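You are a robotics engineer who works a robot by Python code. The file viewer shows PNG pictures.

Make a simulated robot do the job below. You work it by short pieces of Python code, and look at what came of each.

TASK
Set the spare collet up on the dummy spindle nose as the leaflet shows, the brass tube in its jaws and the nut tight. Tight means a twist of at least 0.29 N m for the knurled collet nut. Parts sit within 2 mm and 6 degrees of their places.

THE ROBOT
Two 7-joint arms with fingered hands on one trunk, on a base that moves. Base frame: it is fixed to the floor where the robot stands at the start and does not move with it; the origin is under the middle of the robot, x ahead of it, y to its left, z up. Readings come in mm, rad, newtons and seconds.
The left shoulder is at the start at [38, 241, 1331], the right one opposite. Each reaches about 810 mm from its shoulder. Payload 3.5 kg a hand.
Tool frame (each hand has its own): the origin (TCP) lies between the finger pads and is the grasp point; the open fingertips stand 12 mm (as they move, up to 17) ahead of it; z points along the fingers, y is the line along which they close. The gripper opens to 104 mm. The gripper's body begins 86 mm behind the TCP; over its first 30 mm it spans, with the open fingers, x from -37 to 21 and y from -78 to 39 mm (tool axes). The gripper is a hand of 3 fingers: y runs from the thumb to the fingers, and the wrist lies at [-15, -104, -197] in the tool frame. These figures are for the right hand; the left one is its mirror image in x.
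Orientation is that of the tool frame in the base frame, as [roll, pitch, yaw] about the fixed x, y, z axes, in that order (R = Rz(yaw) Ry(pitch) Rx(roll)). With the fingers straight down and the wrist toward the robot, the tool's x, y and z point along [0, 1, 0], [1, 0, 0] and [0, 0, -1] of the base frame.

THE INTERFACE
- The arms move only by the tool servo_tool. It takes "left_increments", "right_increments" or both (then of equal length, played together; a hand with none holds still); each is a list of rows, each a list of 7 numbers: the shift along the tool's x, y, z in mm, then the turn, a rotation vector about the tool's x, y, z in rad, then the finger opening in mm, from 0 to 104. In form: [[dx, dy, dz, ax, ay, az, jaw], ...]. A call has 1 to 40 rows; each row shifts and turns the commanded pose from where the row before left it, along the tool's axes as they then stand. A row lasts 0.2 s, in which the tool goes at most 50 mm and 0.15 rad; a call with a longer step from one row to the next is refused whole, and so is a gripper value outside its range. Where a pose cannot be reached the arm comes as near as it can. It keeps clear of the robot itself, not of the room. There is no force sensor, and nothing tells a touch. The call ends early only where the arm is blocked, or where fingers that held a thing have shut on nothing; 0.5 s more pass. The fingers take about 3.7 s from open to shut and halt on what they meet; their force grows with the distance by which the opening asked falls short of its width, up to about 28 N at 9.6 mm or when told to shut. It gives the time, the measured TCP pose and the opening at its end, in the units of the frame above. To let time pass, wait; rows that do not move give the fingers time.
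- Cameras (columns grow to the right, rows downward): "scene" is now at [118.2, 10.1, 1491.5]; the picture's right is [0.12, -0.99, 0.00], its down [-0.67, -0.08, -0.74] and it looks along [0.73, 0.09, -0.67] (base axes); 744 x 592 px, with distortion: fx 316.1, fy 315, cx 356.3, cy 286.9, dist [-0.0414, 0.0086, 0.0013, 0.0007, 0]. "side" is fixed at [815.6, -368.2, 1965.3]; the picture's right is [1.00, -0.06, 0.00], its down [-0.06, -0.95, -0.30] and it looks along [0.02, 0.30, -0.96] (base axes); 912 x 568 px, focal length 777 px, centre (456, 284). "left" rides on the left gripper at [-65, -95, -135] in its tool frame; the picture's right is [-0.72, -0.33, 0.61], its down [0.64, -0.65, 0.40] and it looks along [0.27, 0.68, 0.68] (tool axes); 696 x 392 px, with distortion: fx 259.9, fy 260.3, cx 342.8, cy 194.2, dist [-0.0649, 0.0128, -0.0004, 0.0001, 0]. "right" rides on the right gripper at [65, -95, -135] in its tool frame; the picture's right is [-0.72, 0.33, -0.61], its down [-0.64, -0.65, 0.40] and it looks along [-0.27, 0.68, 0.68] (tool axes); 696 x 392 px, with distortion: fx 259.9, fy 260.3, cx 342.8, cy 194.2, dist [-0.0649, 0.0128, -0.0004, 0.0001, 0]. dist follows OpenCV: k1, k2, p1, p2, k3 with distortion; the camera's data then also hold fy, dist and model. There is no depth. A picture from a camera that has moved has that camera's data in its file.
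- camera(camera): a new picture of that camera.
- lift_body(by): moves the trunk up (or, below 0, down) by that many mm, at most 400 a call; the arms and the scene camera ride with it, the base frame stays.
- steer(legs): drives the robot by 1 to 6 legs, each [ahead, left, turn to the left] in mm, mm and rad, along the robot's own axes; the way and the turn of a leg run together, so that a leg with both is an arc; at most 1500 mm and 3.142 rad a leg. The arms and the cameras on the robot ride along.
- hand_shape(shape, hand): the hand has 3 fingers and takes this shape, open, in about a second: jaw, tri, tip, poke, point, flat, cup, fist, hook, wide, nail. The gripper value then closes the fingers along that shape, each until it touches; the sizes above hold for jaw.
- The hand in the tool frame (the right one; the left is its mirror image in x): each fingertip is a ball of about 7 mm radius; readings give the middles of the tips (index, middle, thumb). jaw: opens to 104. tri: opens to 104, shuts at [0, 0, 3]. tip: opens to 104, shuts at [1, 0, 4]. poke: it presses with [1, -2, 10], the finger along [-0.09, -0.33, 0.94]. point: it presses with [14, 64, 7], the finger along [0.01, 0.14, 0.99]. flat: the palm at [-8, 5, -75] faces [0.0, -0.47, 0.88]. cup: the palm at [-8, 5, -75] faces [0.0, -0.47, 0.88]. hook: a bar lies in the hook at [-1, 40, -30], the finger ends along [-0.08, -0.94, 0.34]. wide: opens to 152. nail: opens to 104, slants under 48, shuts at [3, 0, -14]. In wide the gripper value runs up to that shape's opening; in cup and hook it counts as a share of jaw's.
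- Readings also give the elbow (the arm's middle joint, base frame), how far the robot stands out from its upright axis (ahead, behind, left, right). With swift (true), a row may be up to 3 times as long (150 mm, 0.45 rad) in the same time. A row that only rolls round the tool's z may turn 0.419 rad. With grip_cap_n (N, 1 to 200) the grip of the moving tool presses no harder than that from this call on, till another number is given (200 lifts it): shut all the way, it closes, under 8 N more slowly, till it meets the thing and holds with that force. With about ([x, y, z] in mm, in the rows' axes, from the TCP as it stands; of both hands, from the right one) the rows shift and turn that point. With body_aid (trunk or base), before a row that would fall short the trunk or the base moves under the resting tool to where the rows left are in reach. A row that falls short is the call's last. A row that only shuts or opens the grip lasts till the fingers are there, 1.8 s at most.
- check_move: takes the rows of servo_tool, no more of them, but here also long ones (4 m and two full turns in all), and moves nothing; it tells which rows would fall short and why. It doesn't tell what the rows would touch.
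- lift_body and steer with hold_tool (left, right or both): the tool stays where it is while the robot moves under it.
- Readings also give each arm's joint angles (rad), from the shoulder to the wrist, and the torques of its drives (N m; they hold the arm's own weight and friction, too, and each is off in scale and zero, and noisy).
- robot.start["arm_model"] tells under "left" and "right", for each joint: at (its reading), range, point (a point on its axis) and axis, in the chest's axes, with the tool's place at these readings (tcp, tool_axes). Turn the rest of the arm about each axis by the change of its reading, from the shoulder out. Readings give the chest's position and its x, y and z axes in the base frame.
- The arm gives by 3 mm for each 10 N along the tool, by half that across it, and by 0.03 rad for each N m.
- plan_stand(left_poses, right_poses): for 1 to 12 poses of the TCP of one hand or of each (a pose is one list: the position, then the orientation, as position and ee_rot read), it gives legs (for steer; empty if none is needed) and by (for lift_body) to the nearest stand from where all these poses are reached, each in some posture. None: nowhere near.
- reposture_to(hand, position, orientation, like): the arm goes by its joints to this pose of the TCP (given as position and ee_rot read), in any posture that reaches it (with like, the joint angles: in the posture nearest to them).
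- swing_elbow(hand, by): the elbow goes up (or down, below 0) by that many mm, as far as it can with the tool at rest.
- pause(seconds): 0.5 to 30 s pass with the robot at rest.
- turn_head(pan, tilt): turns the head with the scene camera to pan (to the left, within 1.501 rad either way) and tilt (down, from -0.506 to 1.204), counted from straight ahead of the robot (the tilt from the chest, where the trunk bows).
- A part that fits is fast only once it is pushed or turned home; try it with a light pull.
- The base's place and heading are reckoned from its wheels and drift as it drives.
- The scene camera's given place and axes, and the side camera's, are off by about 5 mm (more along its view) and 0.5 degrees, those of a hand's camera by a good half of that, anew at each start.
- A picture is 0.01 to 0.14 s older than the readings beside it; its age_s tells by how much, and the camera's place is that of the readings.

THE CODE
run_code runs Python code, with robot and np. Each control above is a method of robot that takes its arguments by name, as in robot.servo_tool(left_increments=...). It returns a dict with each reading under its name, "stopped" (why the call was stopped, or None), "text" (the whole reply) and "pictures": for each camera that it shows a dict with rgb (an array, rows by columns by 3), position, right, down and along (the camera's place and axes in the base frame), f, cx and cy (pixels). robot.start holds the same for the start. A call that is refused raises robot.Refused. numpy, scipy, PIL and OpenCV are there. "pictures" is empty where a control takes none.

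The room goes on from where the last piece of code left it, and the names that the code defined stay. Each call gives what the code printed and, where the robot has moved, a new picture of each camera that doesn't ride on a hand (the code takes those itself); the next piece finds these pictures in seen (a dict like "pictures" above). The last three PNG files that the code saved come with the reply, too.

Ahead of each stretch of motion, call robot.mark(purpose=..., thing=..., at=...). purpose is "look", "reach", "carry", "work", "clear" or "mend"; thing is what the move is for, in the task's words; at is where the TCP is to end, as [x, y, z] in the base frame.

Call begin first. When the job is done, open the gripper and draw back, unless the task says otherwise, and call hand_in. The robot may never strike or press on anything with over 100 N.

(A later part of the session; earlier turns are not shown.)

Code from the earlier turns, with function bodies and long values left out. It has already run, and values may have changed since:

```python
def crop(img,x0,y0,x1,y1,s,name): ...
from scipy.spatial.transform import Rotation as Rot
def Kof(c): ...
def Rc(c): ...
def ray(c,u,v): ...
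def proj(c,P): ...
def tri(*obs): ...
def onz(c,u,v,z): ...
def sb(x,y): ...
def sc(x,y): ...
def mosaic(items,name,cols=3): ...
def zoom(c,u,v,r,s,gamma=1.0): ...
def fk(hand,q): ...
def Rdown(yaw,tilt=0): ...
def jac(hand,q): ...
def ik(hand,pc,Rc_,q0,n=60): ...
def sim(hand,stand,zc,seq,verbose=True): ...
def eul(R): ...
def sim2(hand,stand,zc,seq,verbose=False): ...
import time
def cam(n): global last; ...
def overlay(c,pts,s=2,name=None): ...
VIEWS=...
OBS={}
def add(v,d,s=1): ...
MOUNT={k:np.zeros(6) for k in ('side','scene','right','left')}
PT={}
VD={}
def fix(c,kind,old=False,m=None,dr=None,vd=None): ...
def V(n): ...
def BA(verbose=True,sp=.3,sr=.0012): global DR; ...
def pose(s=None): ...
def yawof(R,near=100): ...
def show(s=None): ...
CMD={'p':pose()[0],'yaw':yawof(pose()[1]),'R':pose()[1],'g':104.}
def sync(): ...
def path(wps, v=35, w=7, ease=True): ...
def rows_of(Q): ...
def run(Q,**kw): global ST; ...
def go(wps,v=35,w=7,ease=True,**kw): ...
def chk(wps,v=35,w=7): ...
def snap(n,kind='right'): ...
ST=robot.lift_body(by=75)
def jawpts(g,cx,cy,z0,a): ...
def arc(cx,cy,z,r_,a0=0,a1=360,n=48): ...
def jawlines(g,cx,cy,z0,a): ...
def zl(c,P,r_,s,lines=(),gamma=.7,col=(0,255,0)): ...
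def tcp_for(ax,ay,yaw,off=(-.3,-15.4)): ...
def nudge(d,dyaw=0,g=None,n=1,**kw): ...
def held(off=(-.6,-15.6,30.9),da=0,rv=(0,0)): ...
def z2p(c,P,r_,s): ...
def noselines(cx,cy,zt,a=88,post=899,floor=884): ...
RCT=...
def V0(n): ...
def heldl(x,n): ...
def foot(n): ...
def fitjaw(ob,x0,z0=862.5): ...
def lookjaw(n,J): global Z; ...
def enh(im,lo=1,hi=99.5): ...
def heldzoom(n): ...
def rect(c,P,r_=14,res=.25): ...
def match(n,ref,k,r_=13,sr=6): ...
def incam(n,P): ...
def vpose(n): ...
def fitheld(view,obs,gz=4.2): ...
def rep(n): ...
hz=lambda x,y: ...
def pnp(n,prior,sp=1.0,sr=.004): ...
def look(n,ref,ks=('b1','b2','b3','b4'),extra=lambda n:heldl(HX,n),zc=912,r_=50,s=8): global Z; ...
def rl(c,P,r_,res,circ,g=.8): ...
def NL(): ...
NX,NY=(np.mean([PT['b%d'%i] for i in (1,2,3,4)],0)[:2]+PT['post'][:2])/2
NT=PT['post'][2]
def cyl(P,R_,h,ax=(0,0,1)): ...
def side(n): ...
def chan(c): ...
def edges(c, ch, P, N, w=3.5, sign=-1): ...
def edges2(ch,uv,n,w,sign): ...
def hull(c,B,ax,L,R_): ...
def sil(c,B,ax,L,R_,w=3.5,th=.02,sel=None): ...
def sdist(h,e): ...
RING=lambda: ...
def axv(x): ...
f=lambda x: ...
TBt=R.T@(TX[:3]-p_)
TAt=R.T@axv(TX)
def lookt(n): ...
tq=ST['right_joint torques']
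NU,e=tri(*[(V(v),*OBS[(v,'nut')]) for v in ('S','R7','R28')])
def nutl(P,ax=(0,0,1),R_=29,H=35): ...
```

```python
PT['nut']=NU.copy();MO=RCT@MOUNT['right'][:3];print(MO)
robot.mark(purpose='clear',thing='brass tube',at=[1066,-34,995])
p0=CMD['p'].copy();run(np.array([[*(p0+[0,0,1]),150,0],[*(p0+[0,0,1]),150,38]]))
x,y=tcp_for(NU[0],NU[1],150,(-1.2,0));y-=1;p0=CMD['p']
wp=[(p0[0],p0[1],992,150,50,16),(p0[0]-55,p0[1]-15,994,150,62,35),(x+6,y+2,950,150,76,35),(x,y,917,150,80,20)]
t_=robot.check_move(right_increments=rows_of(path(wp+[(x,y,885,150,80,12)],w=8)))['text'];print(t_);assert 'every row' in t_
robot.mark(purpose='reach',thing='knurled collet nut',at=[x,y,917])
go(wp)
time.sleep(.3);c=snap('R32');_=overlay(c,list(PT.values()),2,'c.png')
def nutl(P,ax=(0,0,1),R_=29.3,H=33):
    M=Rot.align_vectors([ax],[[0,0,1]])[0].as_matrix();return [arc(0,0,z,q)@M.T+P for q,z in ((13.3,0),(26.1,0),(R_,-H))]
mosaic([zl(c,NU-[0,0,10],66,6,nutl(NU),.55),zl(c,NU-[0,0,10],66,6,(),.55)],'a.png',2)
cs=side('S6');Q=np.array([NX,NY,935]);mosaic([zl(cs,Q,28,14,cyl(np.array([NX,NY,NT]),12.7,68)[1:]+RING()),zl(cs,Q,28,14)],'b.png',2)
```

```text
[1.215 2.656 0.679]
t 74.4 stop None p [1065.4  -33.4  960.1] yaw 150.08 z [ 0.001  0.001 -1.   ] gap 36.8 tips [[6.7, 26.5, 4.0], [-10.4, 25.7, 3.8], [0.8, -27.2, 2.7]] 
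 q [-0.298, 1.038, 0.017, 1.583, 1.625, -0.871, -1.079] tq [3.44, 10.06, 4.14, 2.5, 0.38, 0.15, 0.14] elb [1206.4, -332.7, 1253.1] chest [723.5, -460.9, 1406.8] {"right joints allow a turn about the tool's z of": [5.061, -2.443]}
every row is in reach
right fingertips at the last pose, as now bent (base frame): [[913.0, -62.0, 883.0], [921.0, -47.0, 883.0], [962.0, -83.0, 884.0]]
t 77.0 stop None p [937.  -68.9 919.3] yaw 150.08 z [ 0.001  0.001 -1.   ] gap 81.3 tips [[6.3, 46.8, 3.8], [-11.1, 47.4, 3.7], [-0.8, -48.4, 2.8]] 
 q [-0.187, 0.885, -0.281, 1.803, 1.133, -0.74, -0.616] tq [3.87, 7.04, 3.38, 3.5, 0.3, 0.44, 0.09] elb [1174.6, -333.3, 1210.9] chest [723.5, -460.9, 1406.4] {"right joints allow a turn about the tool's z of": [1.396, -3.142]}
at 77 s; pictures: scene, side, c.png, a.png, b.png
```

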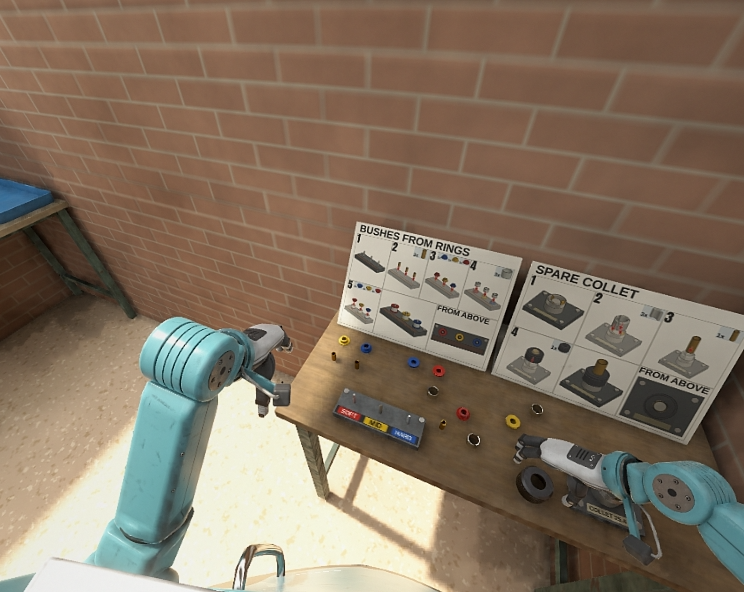

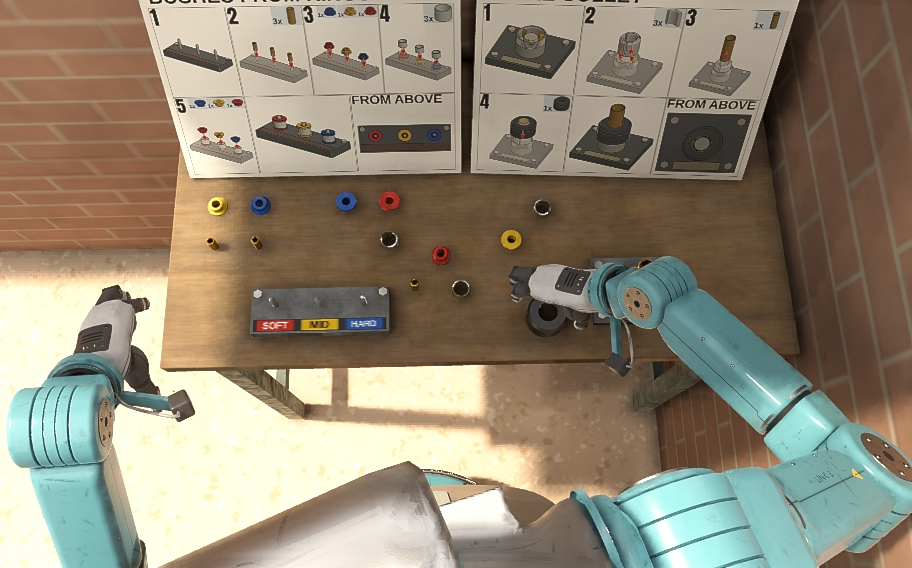

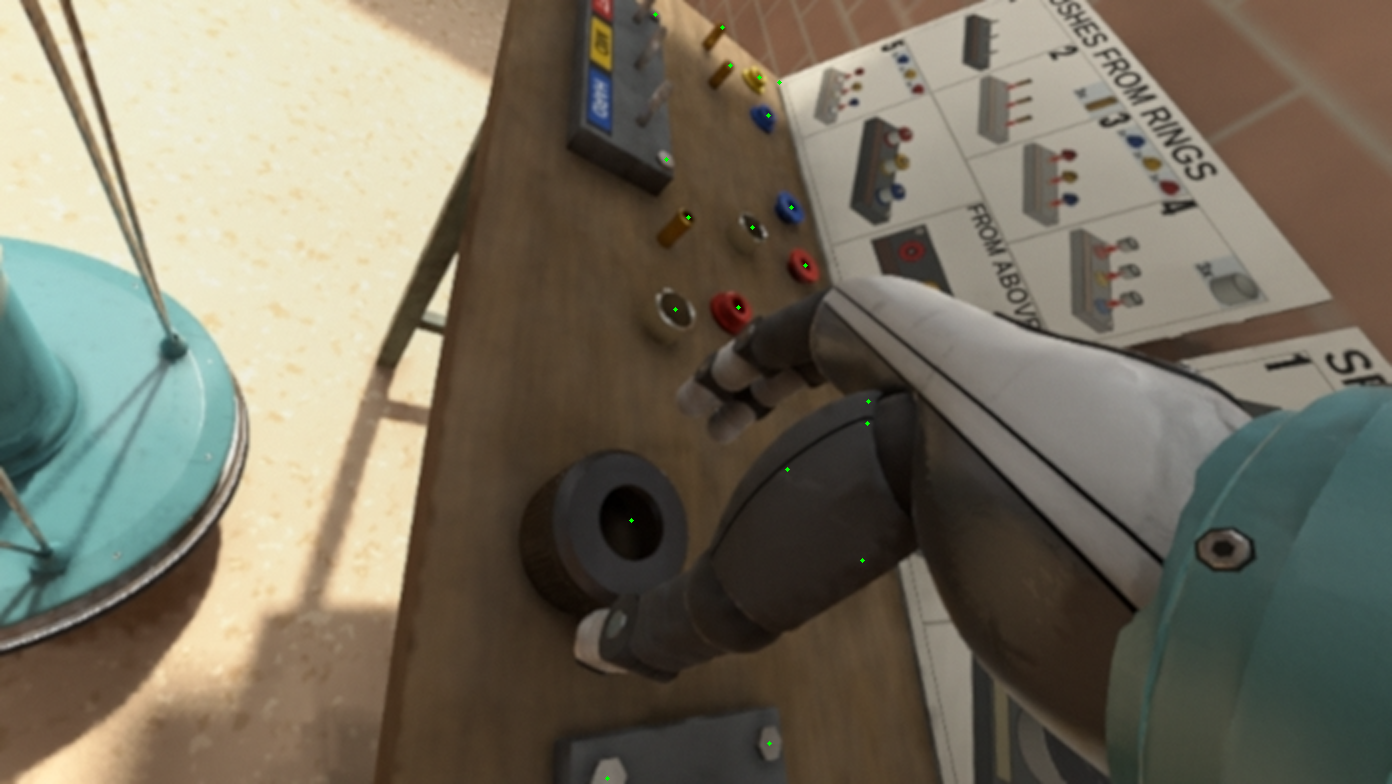

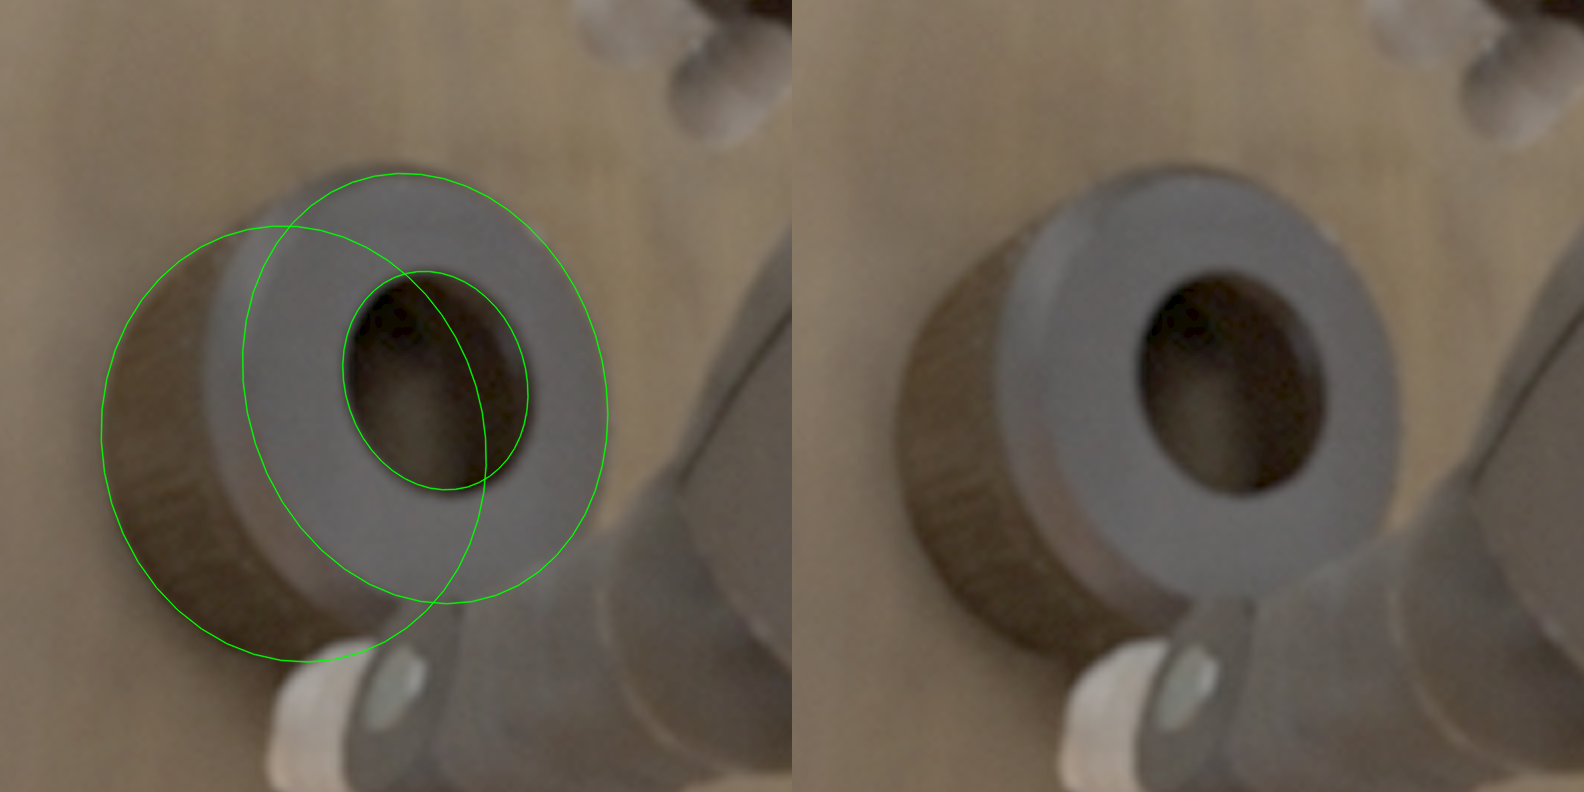

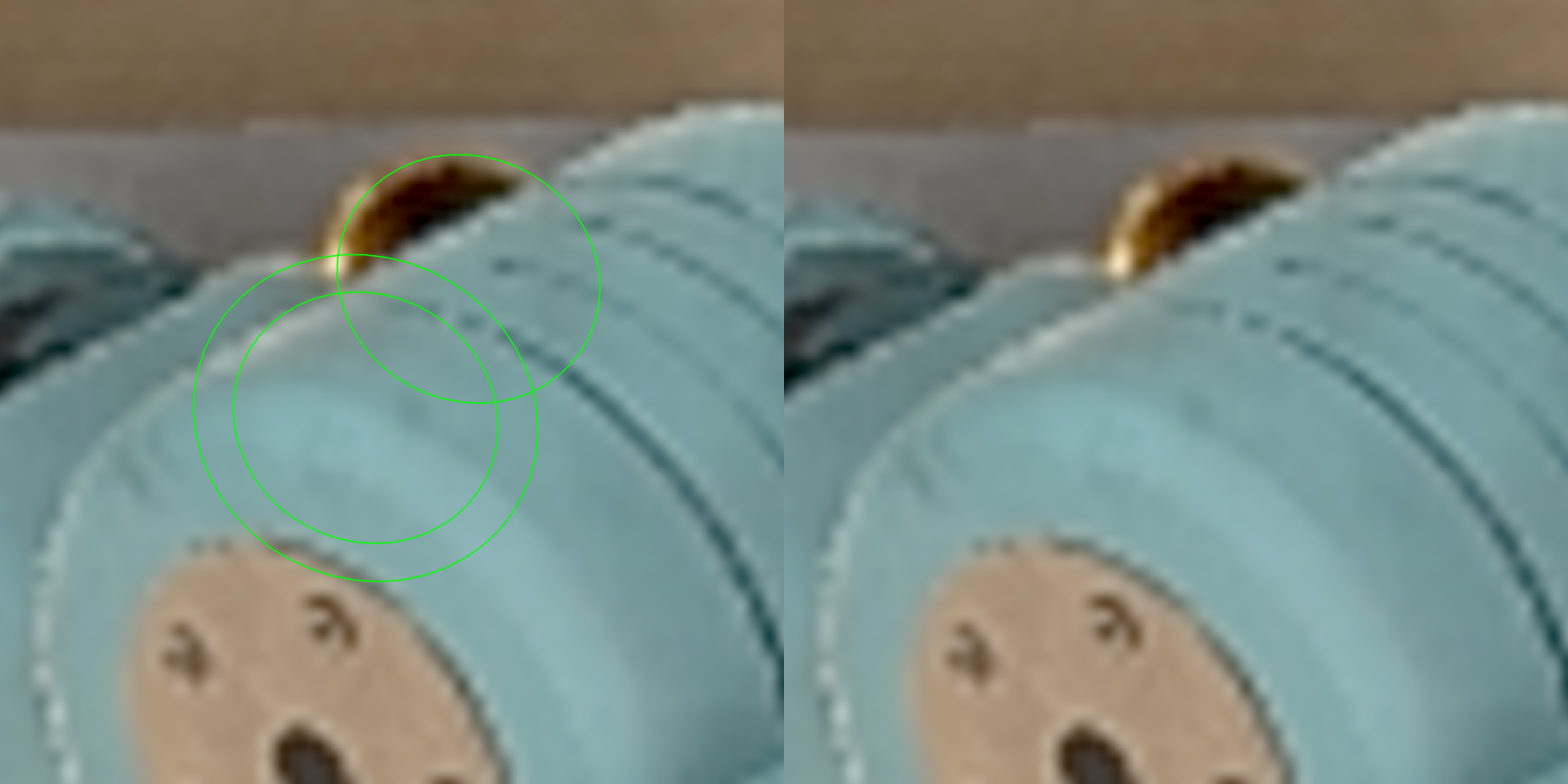

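```python
Z=z2p(V('R32'),NU-[0,0,10],66,6);OBS[('R32','nut')]=Z(441,382)
add('R32',dict(ring=(676,309),red=(737,307),boltR=(665,159),b1=(770,743),redflat=(805,265)),2);pnp('R32',np.zeros(6),1.0,.004)
def rtcp(n): p_,R=vpose(n);return p_-R@MO
off=rtcp('R32')-CMD['p'];x,y=tcp_for(NU[0]+.3,NU[1]+.3,150,(-1.2,0));print(off,x-off[0],y-off[1])
robot.mark(purpose='reach',thing='knurled collet nut',at=[x,y,884])
go([(x-off[0],y-off[1],905,150,78),(x-off[0],y-off[1],883.7-off[2],150,68)],v=10)
time.sleep(.3);snap('R33');VD['R33']=VD['R32'].copy()
for k,r_ in (('nut',18),('ring',13),('boltR',8),('b1',8)): match('R33','R32',k,r_)
pnp('R33',VD['R32']);c=V('R33');print(RCT@incam('R33',NU)+[65,-95,-135]+MO)
mosaic([zl(c,NU-[0,0,10],80,5,nutl(NU),.55),zl(c,NU-[0,0,10],80,5,(),.55)],'a.png',2)
```

```text
pnp ['nut', 'ring', 'red', 'boltR', 'b1', 'redflat'] [-0.1 -0.3 -0.8  0.4  0.5  0.   0.3 -0.1  0.1  0.1 -0.2 -0.1] [-0.373 -0.641 -0.159 -0.001  0.001  0.002]
[-0.76   1.579  2.792] 939.3550311042964 -71.00524047857154
t 78.7 stop None p [940.  -70.7 884.4] yaw 150.08 z [ 0.001  0.001 -1.   ] gap 68.9 tips [[6.0, 40.1, 4.0], [-10.9, 41.1, 3.5], [-0.8, -41.0, 2.4]] 
 q [-0.159, 0.827, -0.332, 1.674, 1.168, -0.682, -0.735] tq [3.5, 6.86, 3.09, 3.87, 0.2, 0.32, 0.16] elb [1162.0, -332.8, 1191.6] chest [723.5, -460.9, 1406.4] {"right joints allow a turn about the tool's z of": [1.222, -2.967]}
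R33 nut 0.95 [-0.75  0.  ]
R33 ring 0.83 [-1.25  0.75]
R33 boltR 0.99 [-2.    0.75]
R33 b1 0.99 [-1.    0.25]
pnp ['nut', 'ring', 'boltR', 'b1'] [ 0.2 -0.2 -0.9  0.3  0.3 -0.2  0.   0.1] [-0.203 -0.678 -0.753 -0.005 -0.001  0.002]
[ -1.457   2.196 -10.1  ]
at 79 s; pictures: scene, side, a.png
```

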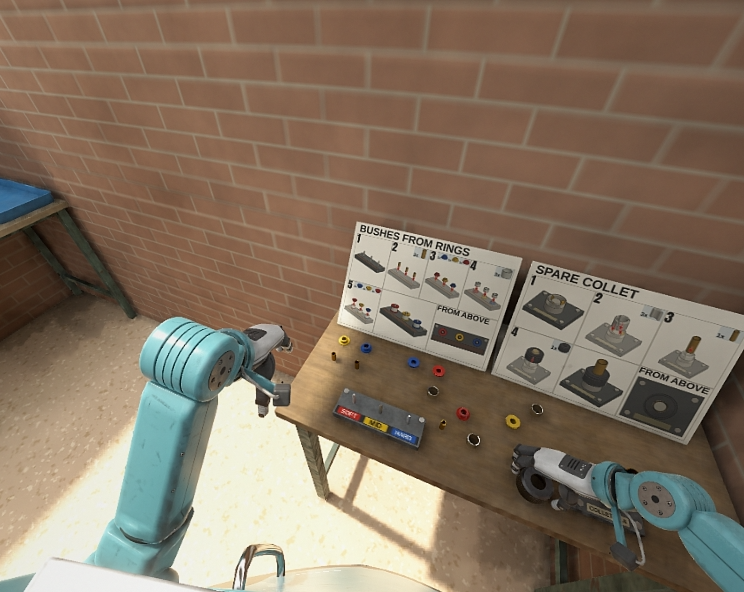

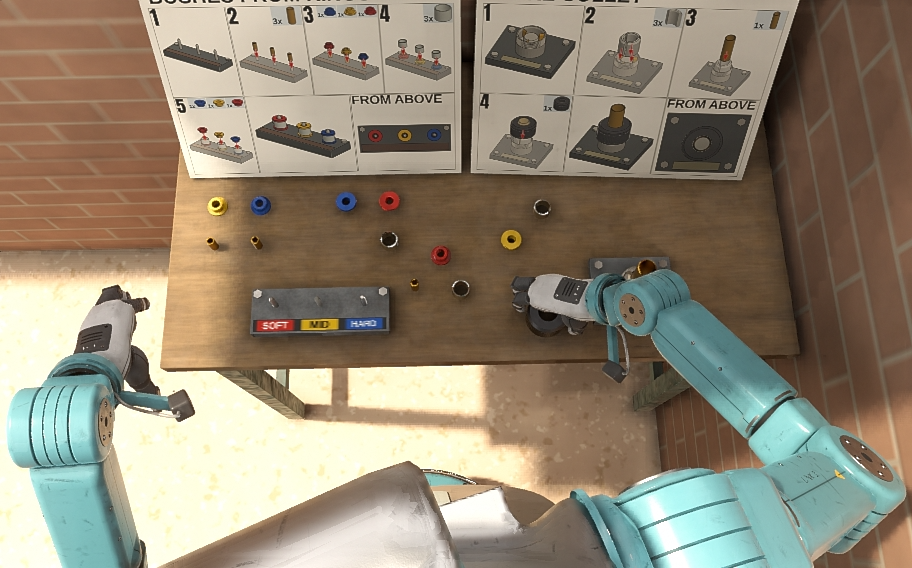

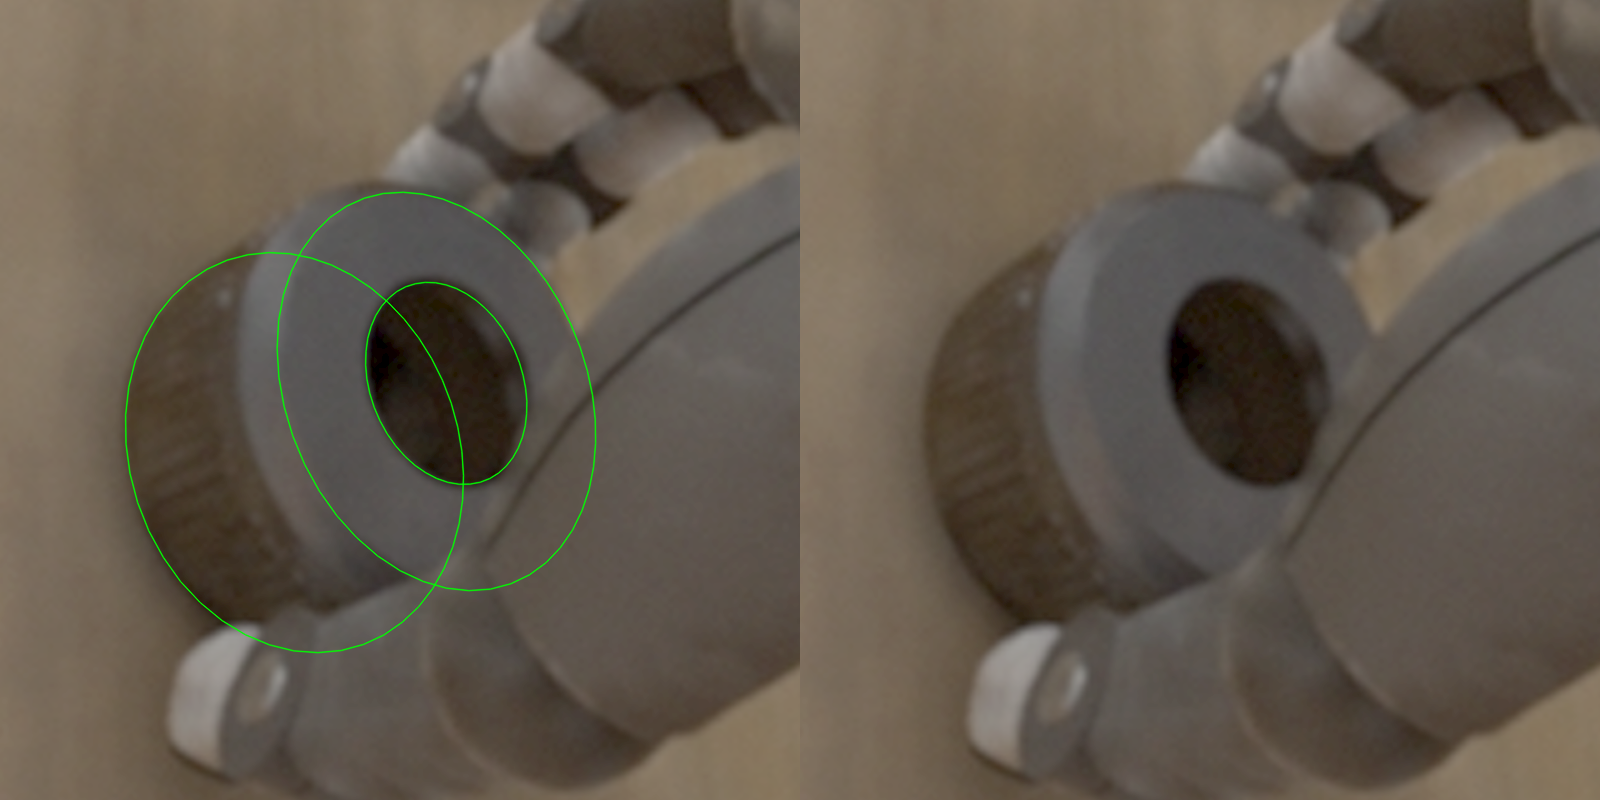

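```python
q_=CMD['p']+CMD['R']@[0,2.6,2.3]
run(np.array([[*q_,150,65],[*q_,150,0]]),grip_cap_n=14);assert 48<ST['right_finger_gap']<63
time.sleep(.3);snap('R34');VD['R34']=VD['R33'].copy()
for k,r_ in (('ring',13),('boltR',8),('b1',8)): match('R34','R33',k,r_)
pnp('R34',VD['R33']);match('R34','R33','nut',18);NU2=onz(V('R34'),*OBS.pop(('R34','nut')),NU[2]);NUt=RCT@incam('R34',NU2)+[65,-95,-135];print(NUt+MO)
x5,y5=tcp_for(NX-1,NY,150,(NUt+MO)[:2]);x5+=1;y5-=1.5
robot.mark(purpose='carry',thing='knurled collet nut',at=[x5,y5,926])
p0=CMD['p'].copy();go([(p0[0],p0[1],905,150,0,12),(p0[0]+15,p0[1]+4,985,150,0,30),(p0[0]+55,p0[1]+15,1010,150,0,30),(x5,y5,1010,150,0,25),(x5,y5,998,150,0,8)])
time.sleep(.3);snap('R35');VD['R35']=VD['R28'].copy()
for k in ('b1','b2','b3','b4'): match('R35','R28',k,8)
for k in ('ring','yellow'): match('R35','R28',k,14)
pnp('R35',VD['R28']);c=V('R35');cs=side('S7');p_,R=vpose('R35');NP=p_+R@NUt;print(NP-[NX,NY,0])
TT=[arc(NX-1,NY,969.5,12.7)]
mosaic([zl(c,NP-[0,0,25],80,5,nutl(NP)+TT,.55),zl(c,NP-[0,0,25],80,5,(),.55),zl(cs,NP-[0,0,25],40,10,nutl(NP)+TT,.55),zl(cs,NP-[0,0,25],40,10,(),.55)],'a.png',2)
```

```text
t 80.4 stop None p [938.  -69.6 881. ] yaw 150.08 z [ 0.001  0.001 -1.   ] gap 50.9 tips [[6.2, 30.9, 3.2], [-11.1, 31.2, 3.8], [-0.4, -34.7, 2.4]] 
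 q [-0.147, 0.817, -0.34, 1.662, 1.164, -0.684, -0.738] tq [4.17, 6.74, 3.33, 3.47, 0.23, 0.39, 0.13] elb [1158.8, -331.9, 1196.2] chest [723.4, -460.9, 1406.4] {"right joints allow a turn about the tool's z of": [1.222, -2.967]}
R34 ring 0.89 [ 1.25 -1.  ]
R34 boltR 0.99 [ 2.  -0.5]
R34 b1 0.98 [ 0.25 -1.25]
pnp ['ring', 'boltR', 'b1'] [-0.6  0.3  0.3 -0.2  0.1 -0.1] [ 0.055 -0.617 -1.038 -0.003 -0.    -0.   ]
R34 nut 0.95 [ 0.5  -0.75]
[ -1.128  -1.499 -13.119]
t 83.3 stop None p [1065.7  -33.6 1000.8] yaw 150.08 z [ 0.001  0.001 -1.   ] gap 50.8 tips [[6.2, 30.9, 3.2], [-11.1, 31.2, 3.8], [-0.4, -34.7, 2.4]] 
 q [-0.417, 1.141, 0.127, 1.696, 1.679, -0.862, -0.995] tq [3.96, 10.28, 4.94, 2.79, 0.44, 0.46, 0.18] elb [1221.8, -331.8, 1282.8] chest [723.6, -460.7, 1406.7] {"right joints allow a turn about the tool's z of": [5.236, -2.618]}
R35 b1 0.33 [-6.   0.5]
R35 b2 0.98 [-1.25 -0.5 ]
R35 b3 0.99 [-1.5  0. ]
R35 b4 0.99 [-1.    0.25]
R35 ring 0.94 [-0.25  0.  ]
R35 yellow 0.92 [-1.    0.75]
pnp ['b2', 'b3', 'b4', 'ring', 'yellow'] [ 0.  -0.1  0.1  0.2 -0.2  0.1  0.  -0.1  0.1 -0. ] [-0.472  2.02  -0.979  0.001  0.003 -0.   ]
[   0.014   -1.553 1013.633]
at 83 s; pictures: scene, side, a.png
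```

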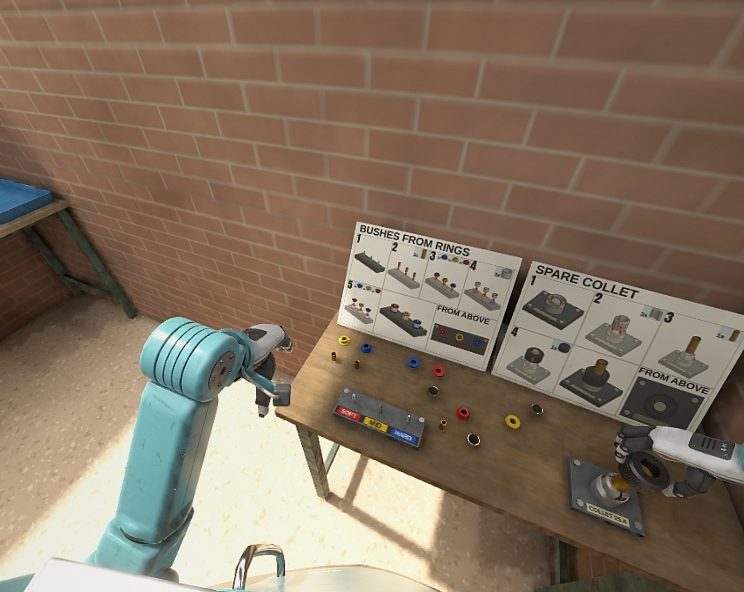

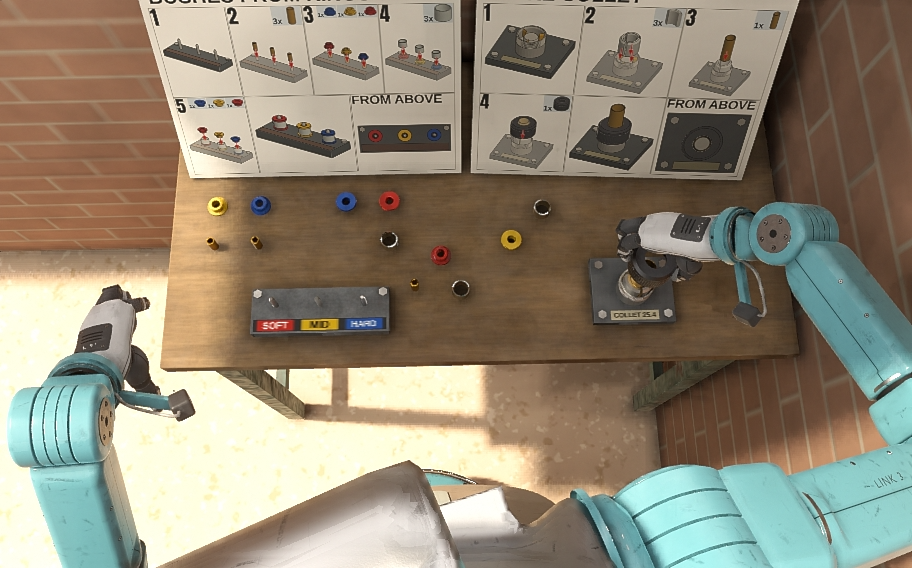

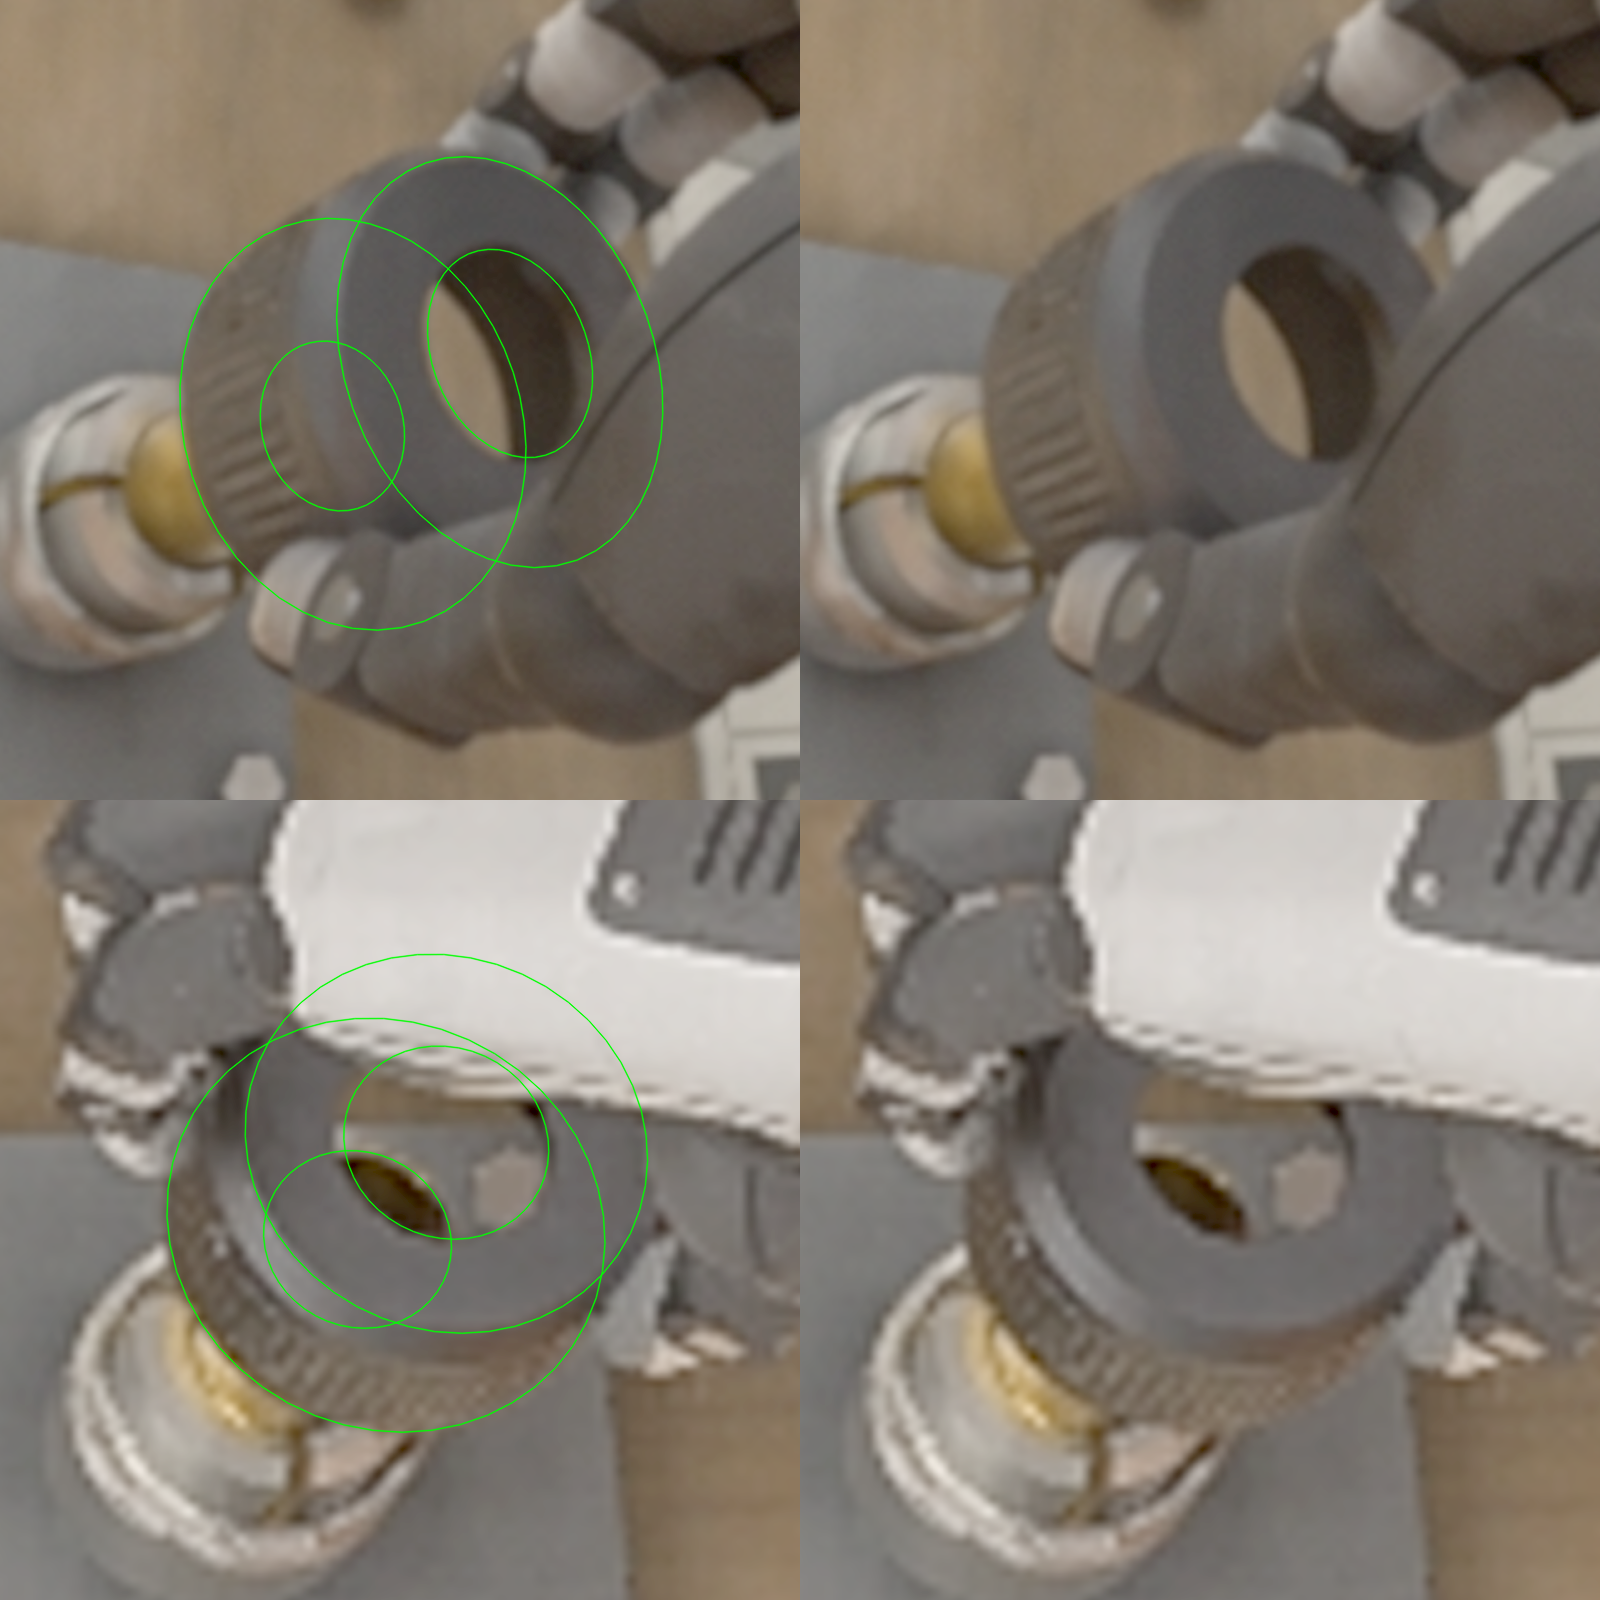

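```python
def nutl(P,ax=(0,0,1),R_=29.3,H=33):
    M=Rot.align_vectors([ax],[[0,0,1]])[0].as_matrix();return [arc(0,0,z,q)@M.T+P for q,z in ((13.8,0),(26.1,0),(R_,-H))]
def lookn(n,ref='R35',ks=(('b2',8),('b3',8),('b4',8),('ring',14),('yellow',14))):
    global NP
    time.sleep(.3);snap(n);VD[n]=VD[ref].copy()
    for k,r_ in ks: match(n,ref,k,r_)
    pnp(n,VD[ref]);c=V(n);cs=side('S'+n);p_,R=vpose(n);NP=p_+R@NUt;print('nut top',NP-[NX,NY,0],'cmd',CMD['p'])
    mosaic([zl(c,NP-[0,0,10],80,5,nutl(NP)+TT,.55),zl(c,NP-[0,0,10],80,5,(),.55),zl(cs,NP-[0,0,10],33,12,nutl(NP)+TT,.55),zl(cs,NP-[0,0,10],33,12,(),.55)],'a.png',2)
p0=CMD['p'].copy();go([(p0[0]-.5,p0[1]+1.0,985,150,0,8),(p0[0]-.5,p0[1]+1.0,962,150,0,8)]);lookn('R36')
```

```text
t 85.0 stop None p [1065.5  -32.8  965. ] yaw 150.14 z [ 0.001  0.001 -1.   ] gap 50.8 tips [[6.2, 30.9, 3.2], [-11.1, 31.2, 3.8], [-0.4, -34.7, 2.4]] 
 q [-0.311, 1.063, 0.014, 1.593, 1.649, -0.855, -1.075] tq [4.2, 10.26, 4.72, 2.75, 0.54, 0.31, 0.15] elb [1214.4, -331.6, 1260.9] chest [723.7, -460.8, 1406.7] {"right joints allow a turn about the tool's z of": [5.061, -2.443]}
R36 b2 0.97 [ 2.  -0.5]
R36 b3 0.99 [ 2.  -0.5]
R36 b4 0.99 [ 2.5 -0.5]
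R36 ring 0.85 [ 3.5  -0.25]
R36 yellow 0.98 [ 3. -1.]
pnp ['b2', 'b3', 'b4', 'ring', 'yellow'] [-0.1 -0.1  0.1  0.1 -0.  -0.2 -0.1 -0.   0.2  0.1] [-0.195  0.966 -0.543  0.004  0.004  0.   ]
nut top [  0.414  -0.566 976.703] cmd [1066.138  -33.383  962.   ]
at 85 s; pictures: scene, side, a.png
```

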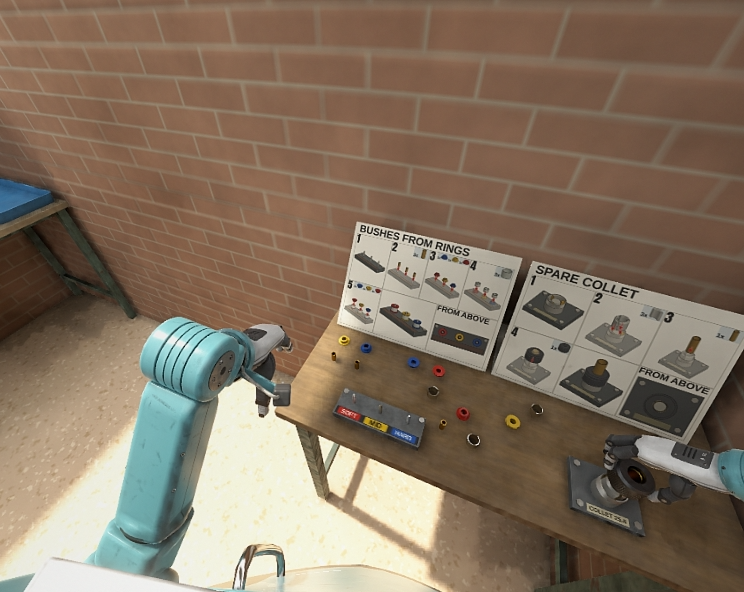

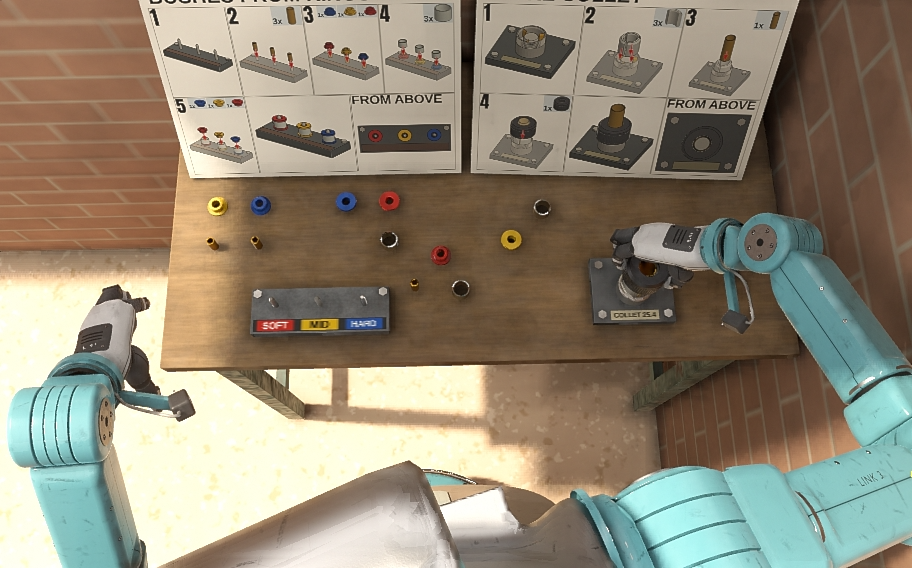

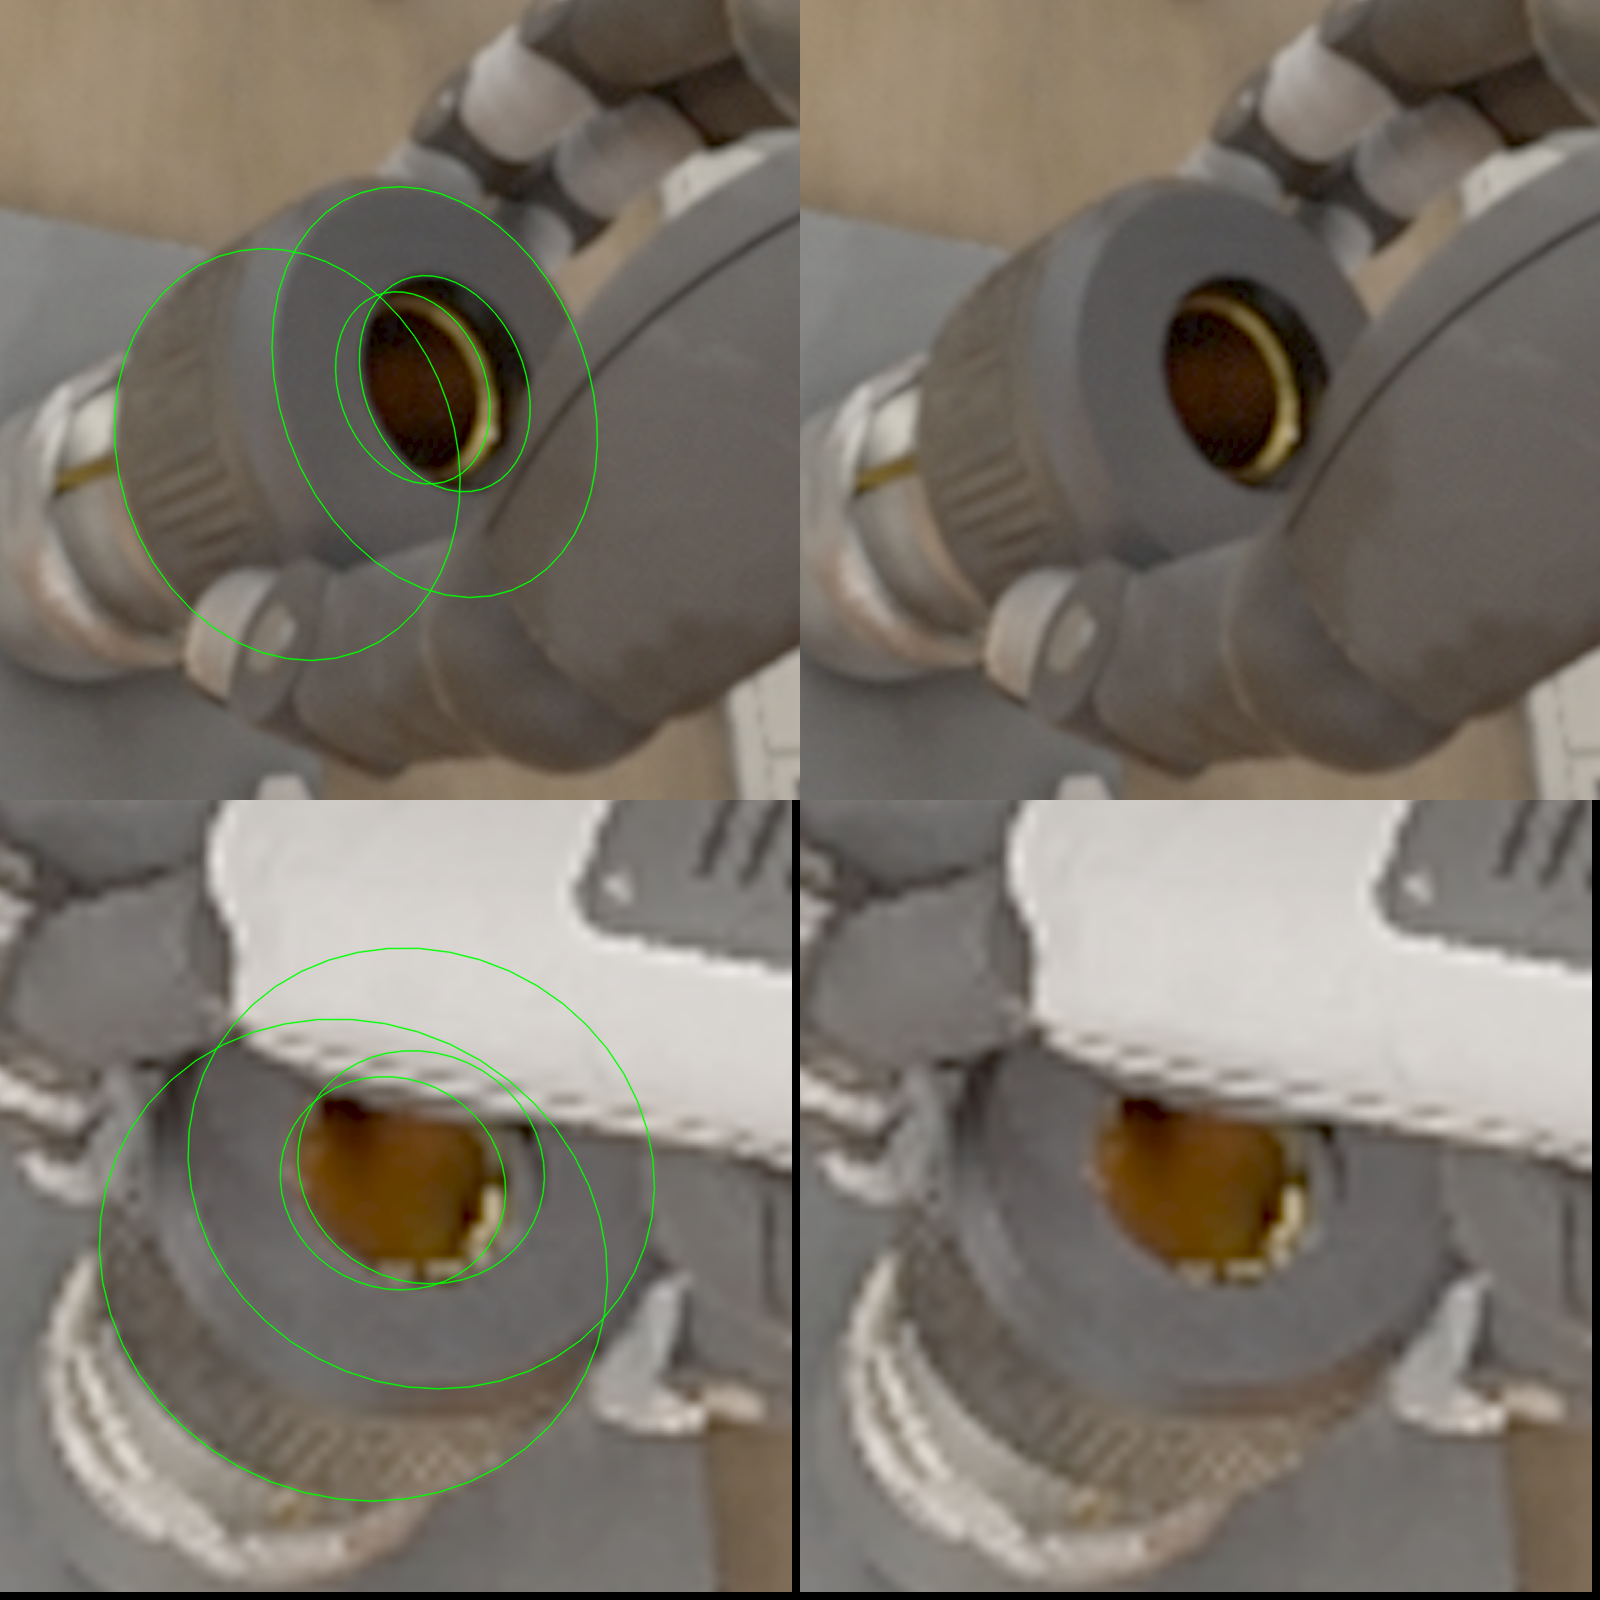

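```python
p0=CMD['p'].copy();run(np.array([[p0[0]-.7,p0[1]+.9,p0[2]-dz,150,0] for dz in (1.5,4,7,11)]))
tq=ST['right_joint torques']
if tq[1]>9.2 and tq[2]>3.8: nudge([.4,-.4,-24],n=5)
lookn('R37')
```

```text
t 86.2 stop None p [1067.1  -31.9  952. ] yaw 150.14 z [ 0.003 -0.    -1.   ] gap 50.8 tips [[6.2, 30.9, 3.2], [-11.1, 31.2, 3.8], [-0.4, -34.7, 2.4]] 
 q [-0.276, 1.035, -0.017, 1.553, 1.641, -0.857, -1.105] tq [4.34, 10.31, 4.55, 2.78, 0.53, 0.3, 0.13] elb [1207.9, -330.3, 1251.8] chest [723.6, -460.7, 1406.7] {"right joints allow a turn about the tool's z of": [5.061, -2.443]}
t 87.6 stop None p [1067.6  -32.7  929. ] yaw 150.08 z [ 0.001  0.001 -1.   ] gap 50.8 tips [[6.2, 30.9, 3.2], [-11.1, 31.2, 3.8], [-0.4, -34.7, 2.4]] 
 q [-0.223, 0.979, -0.061, 1.473, 1.628, -0.857, -1.171] tq [4.54, 10.51, 4.34, 2.94, 0.56, 0.16, 0.13] elb [1193.3, -324.7, 1234.9] chest [723.6, -460.7, 1406.7] {"right joints allow a turn about the tool's z of": [4.887, -2.443]}
R37 b2 0.83 [2.75 0.25]
R37 b3 0.99 [ 1.75 -0.25]
R37 b4 0.99 [ 1.5 -0.5]
R37 ring 0.94 [1. 0.]
R37 yellow 0.97 [ 1.25 -0.75]
pnp ['b2', 'b3', 'b4', 'ring', 'yellow'] [-0.2 -1.3 -0.   0.3  0.  -0.  -0.2  0.   0.5  0.2] [-0.818  1.565  0.753  0.004  0.004  0.001]
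nut top [  0.9     0.601 941.1  ] cmd [1065.838  -32.883  927.   ]
at 88 s; pictures: scene, side, a.png
```

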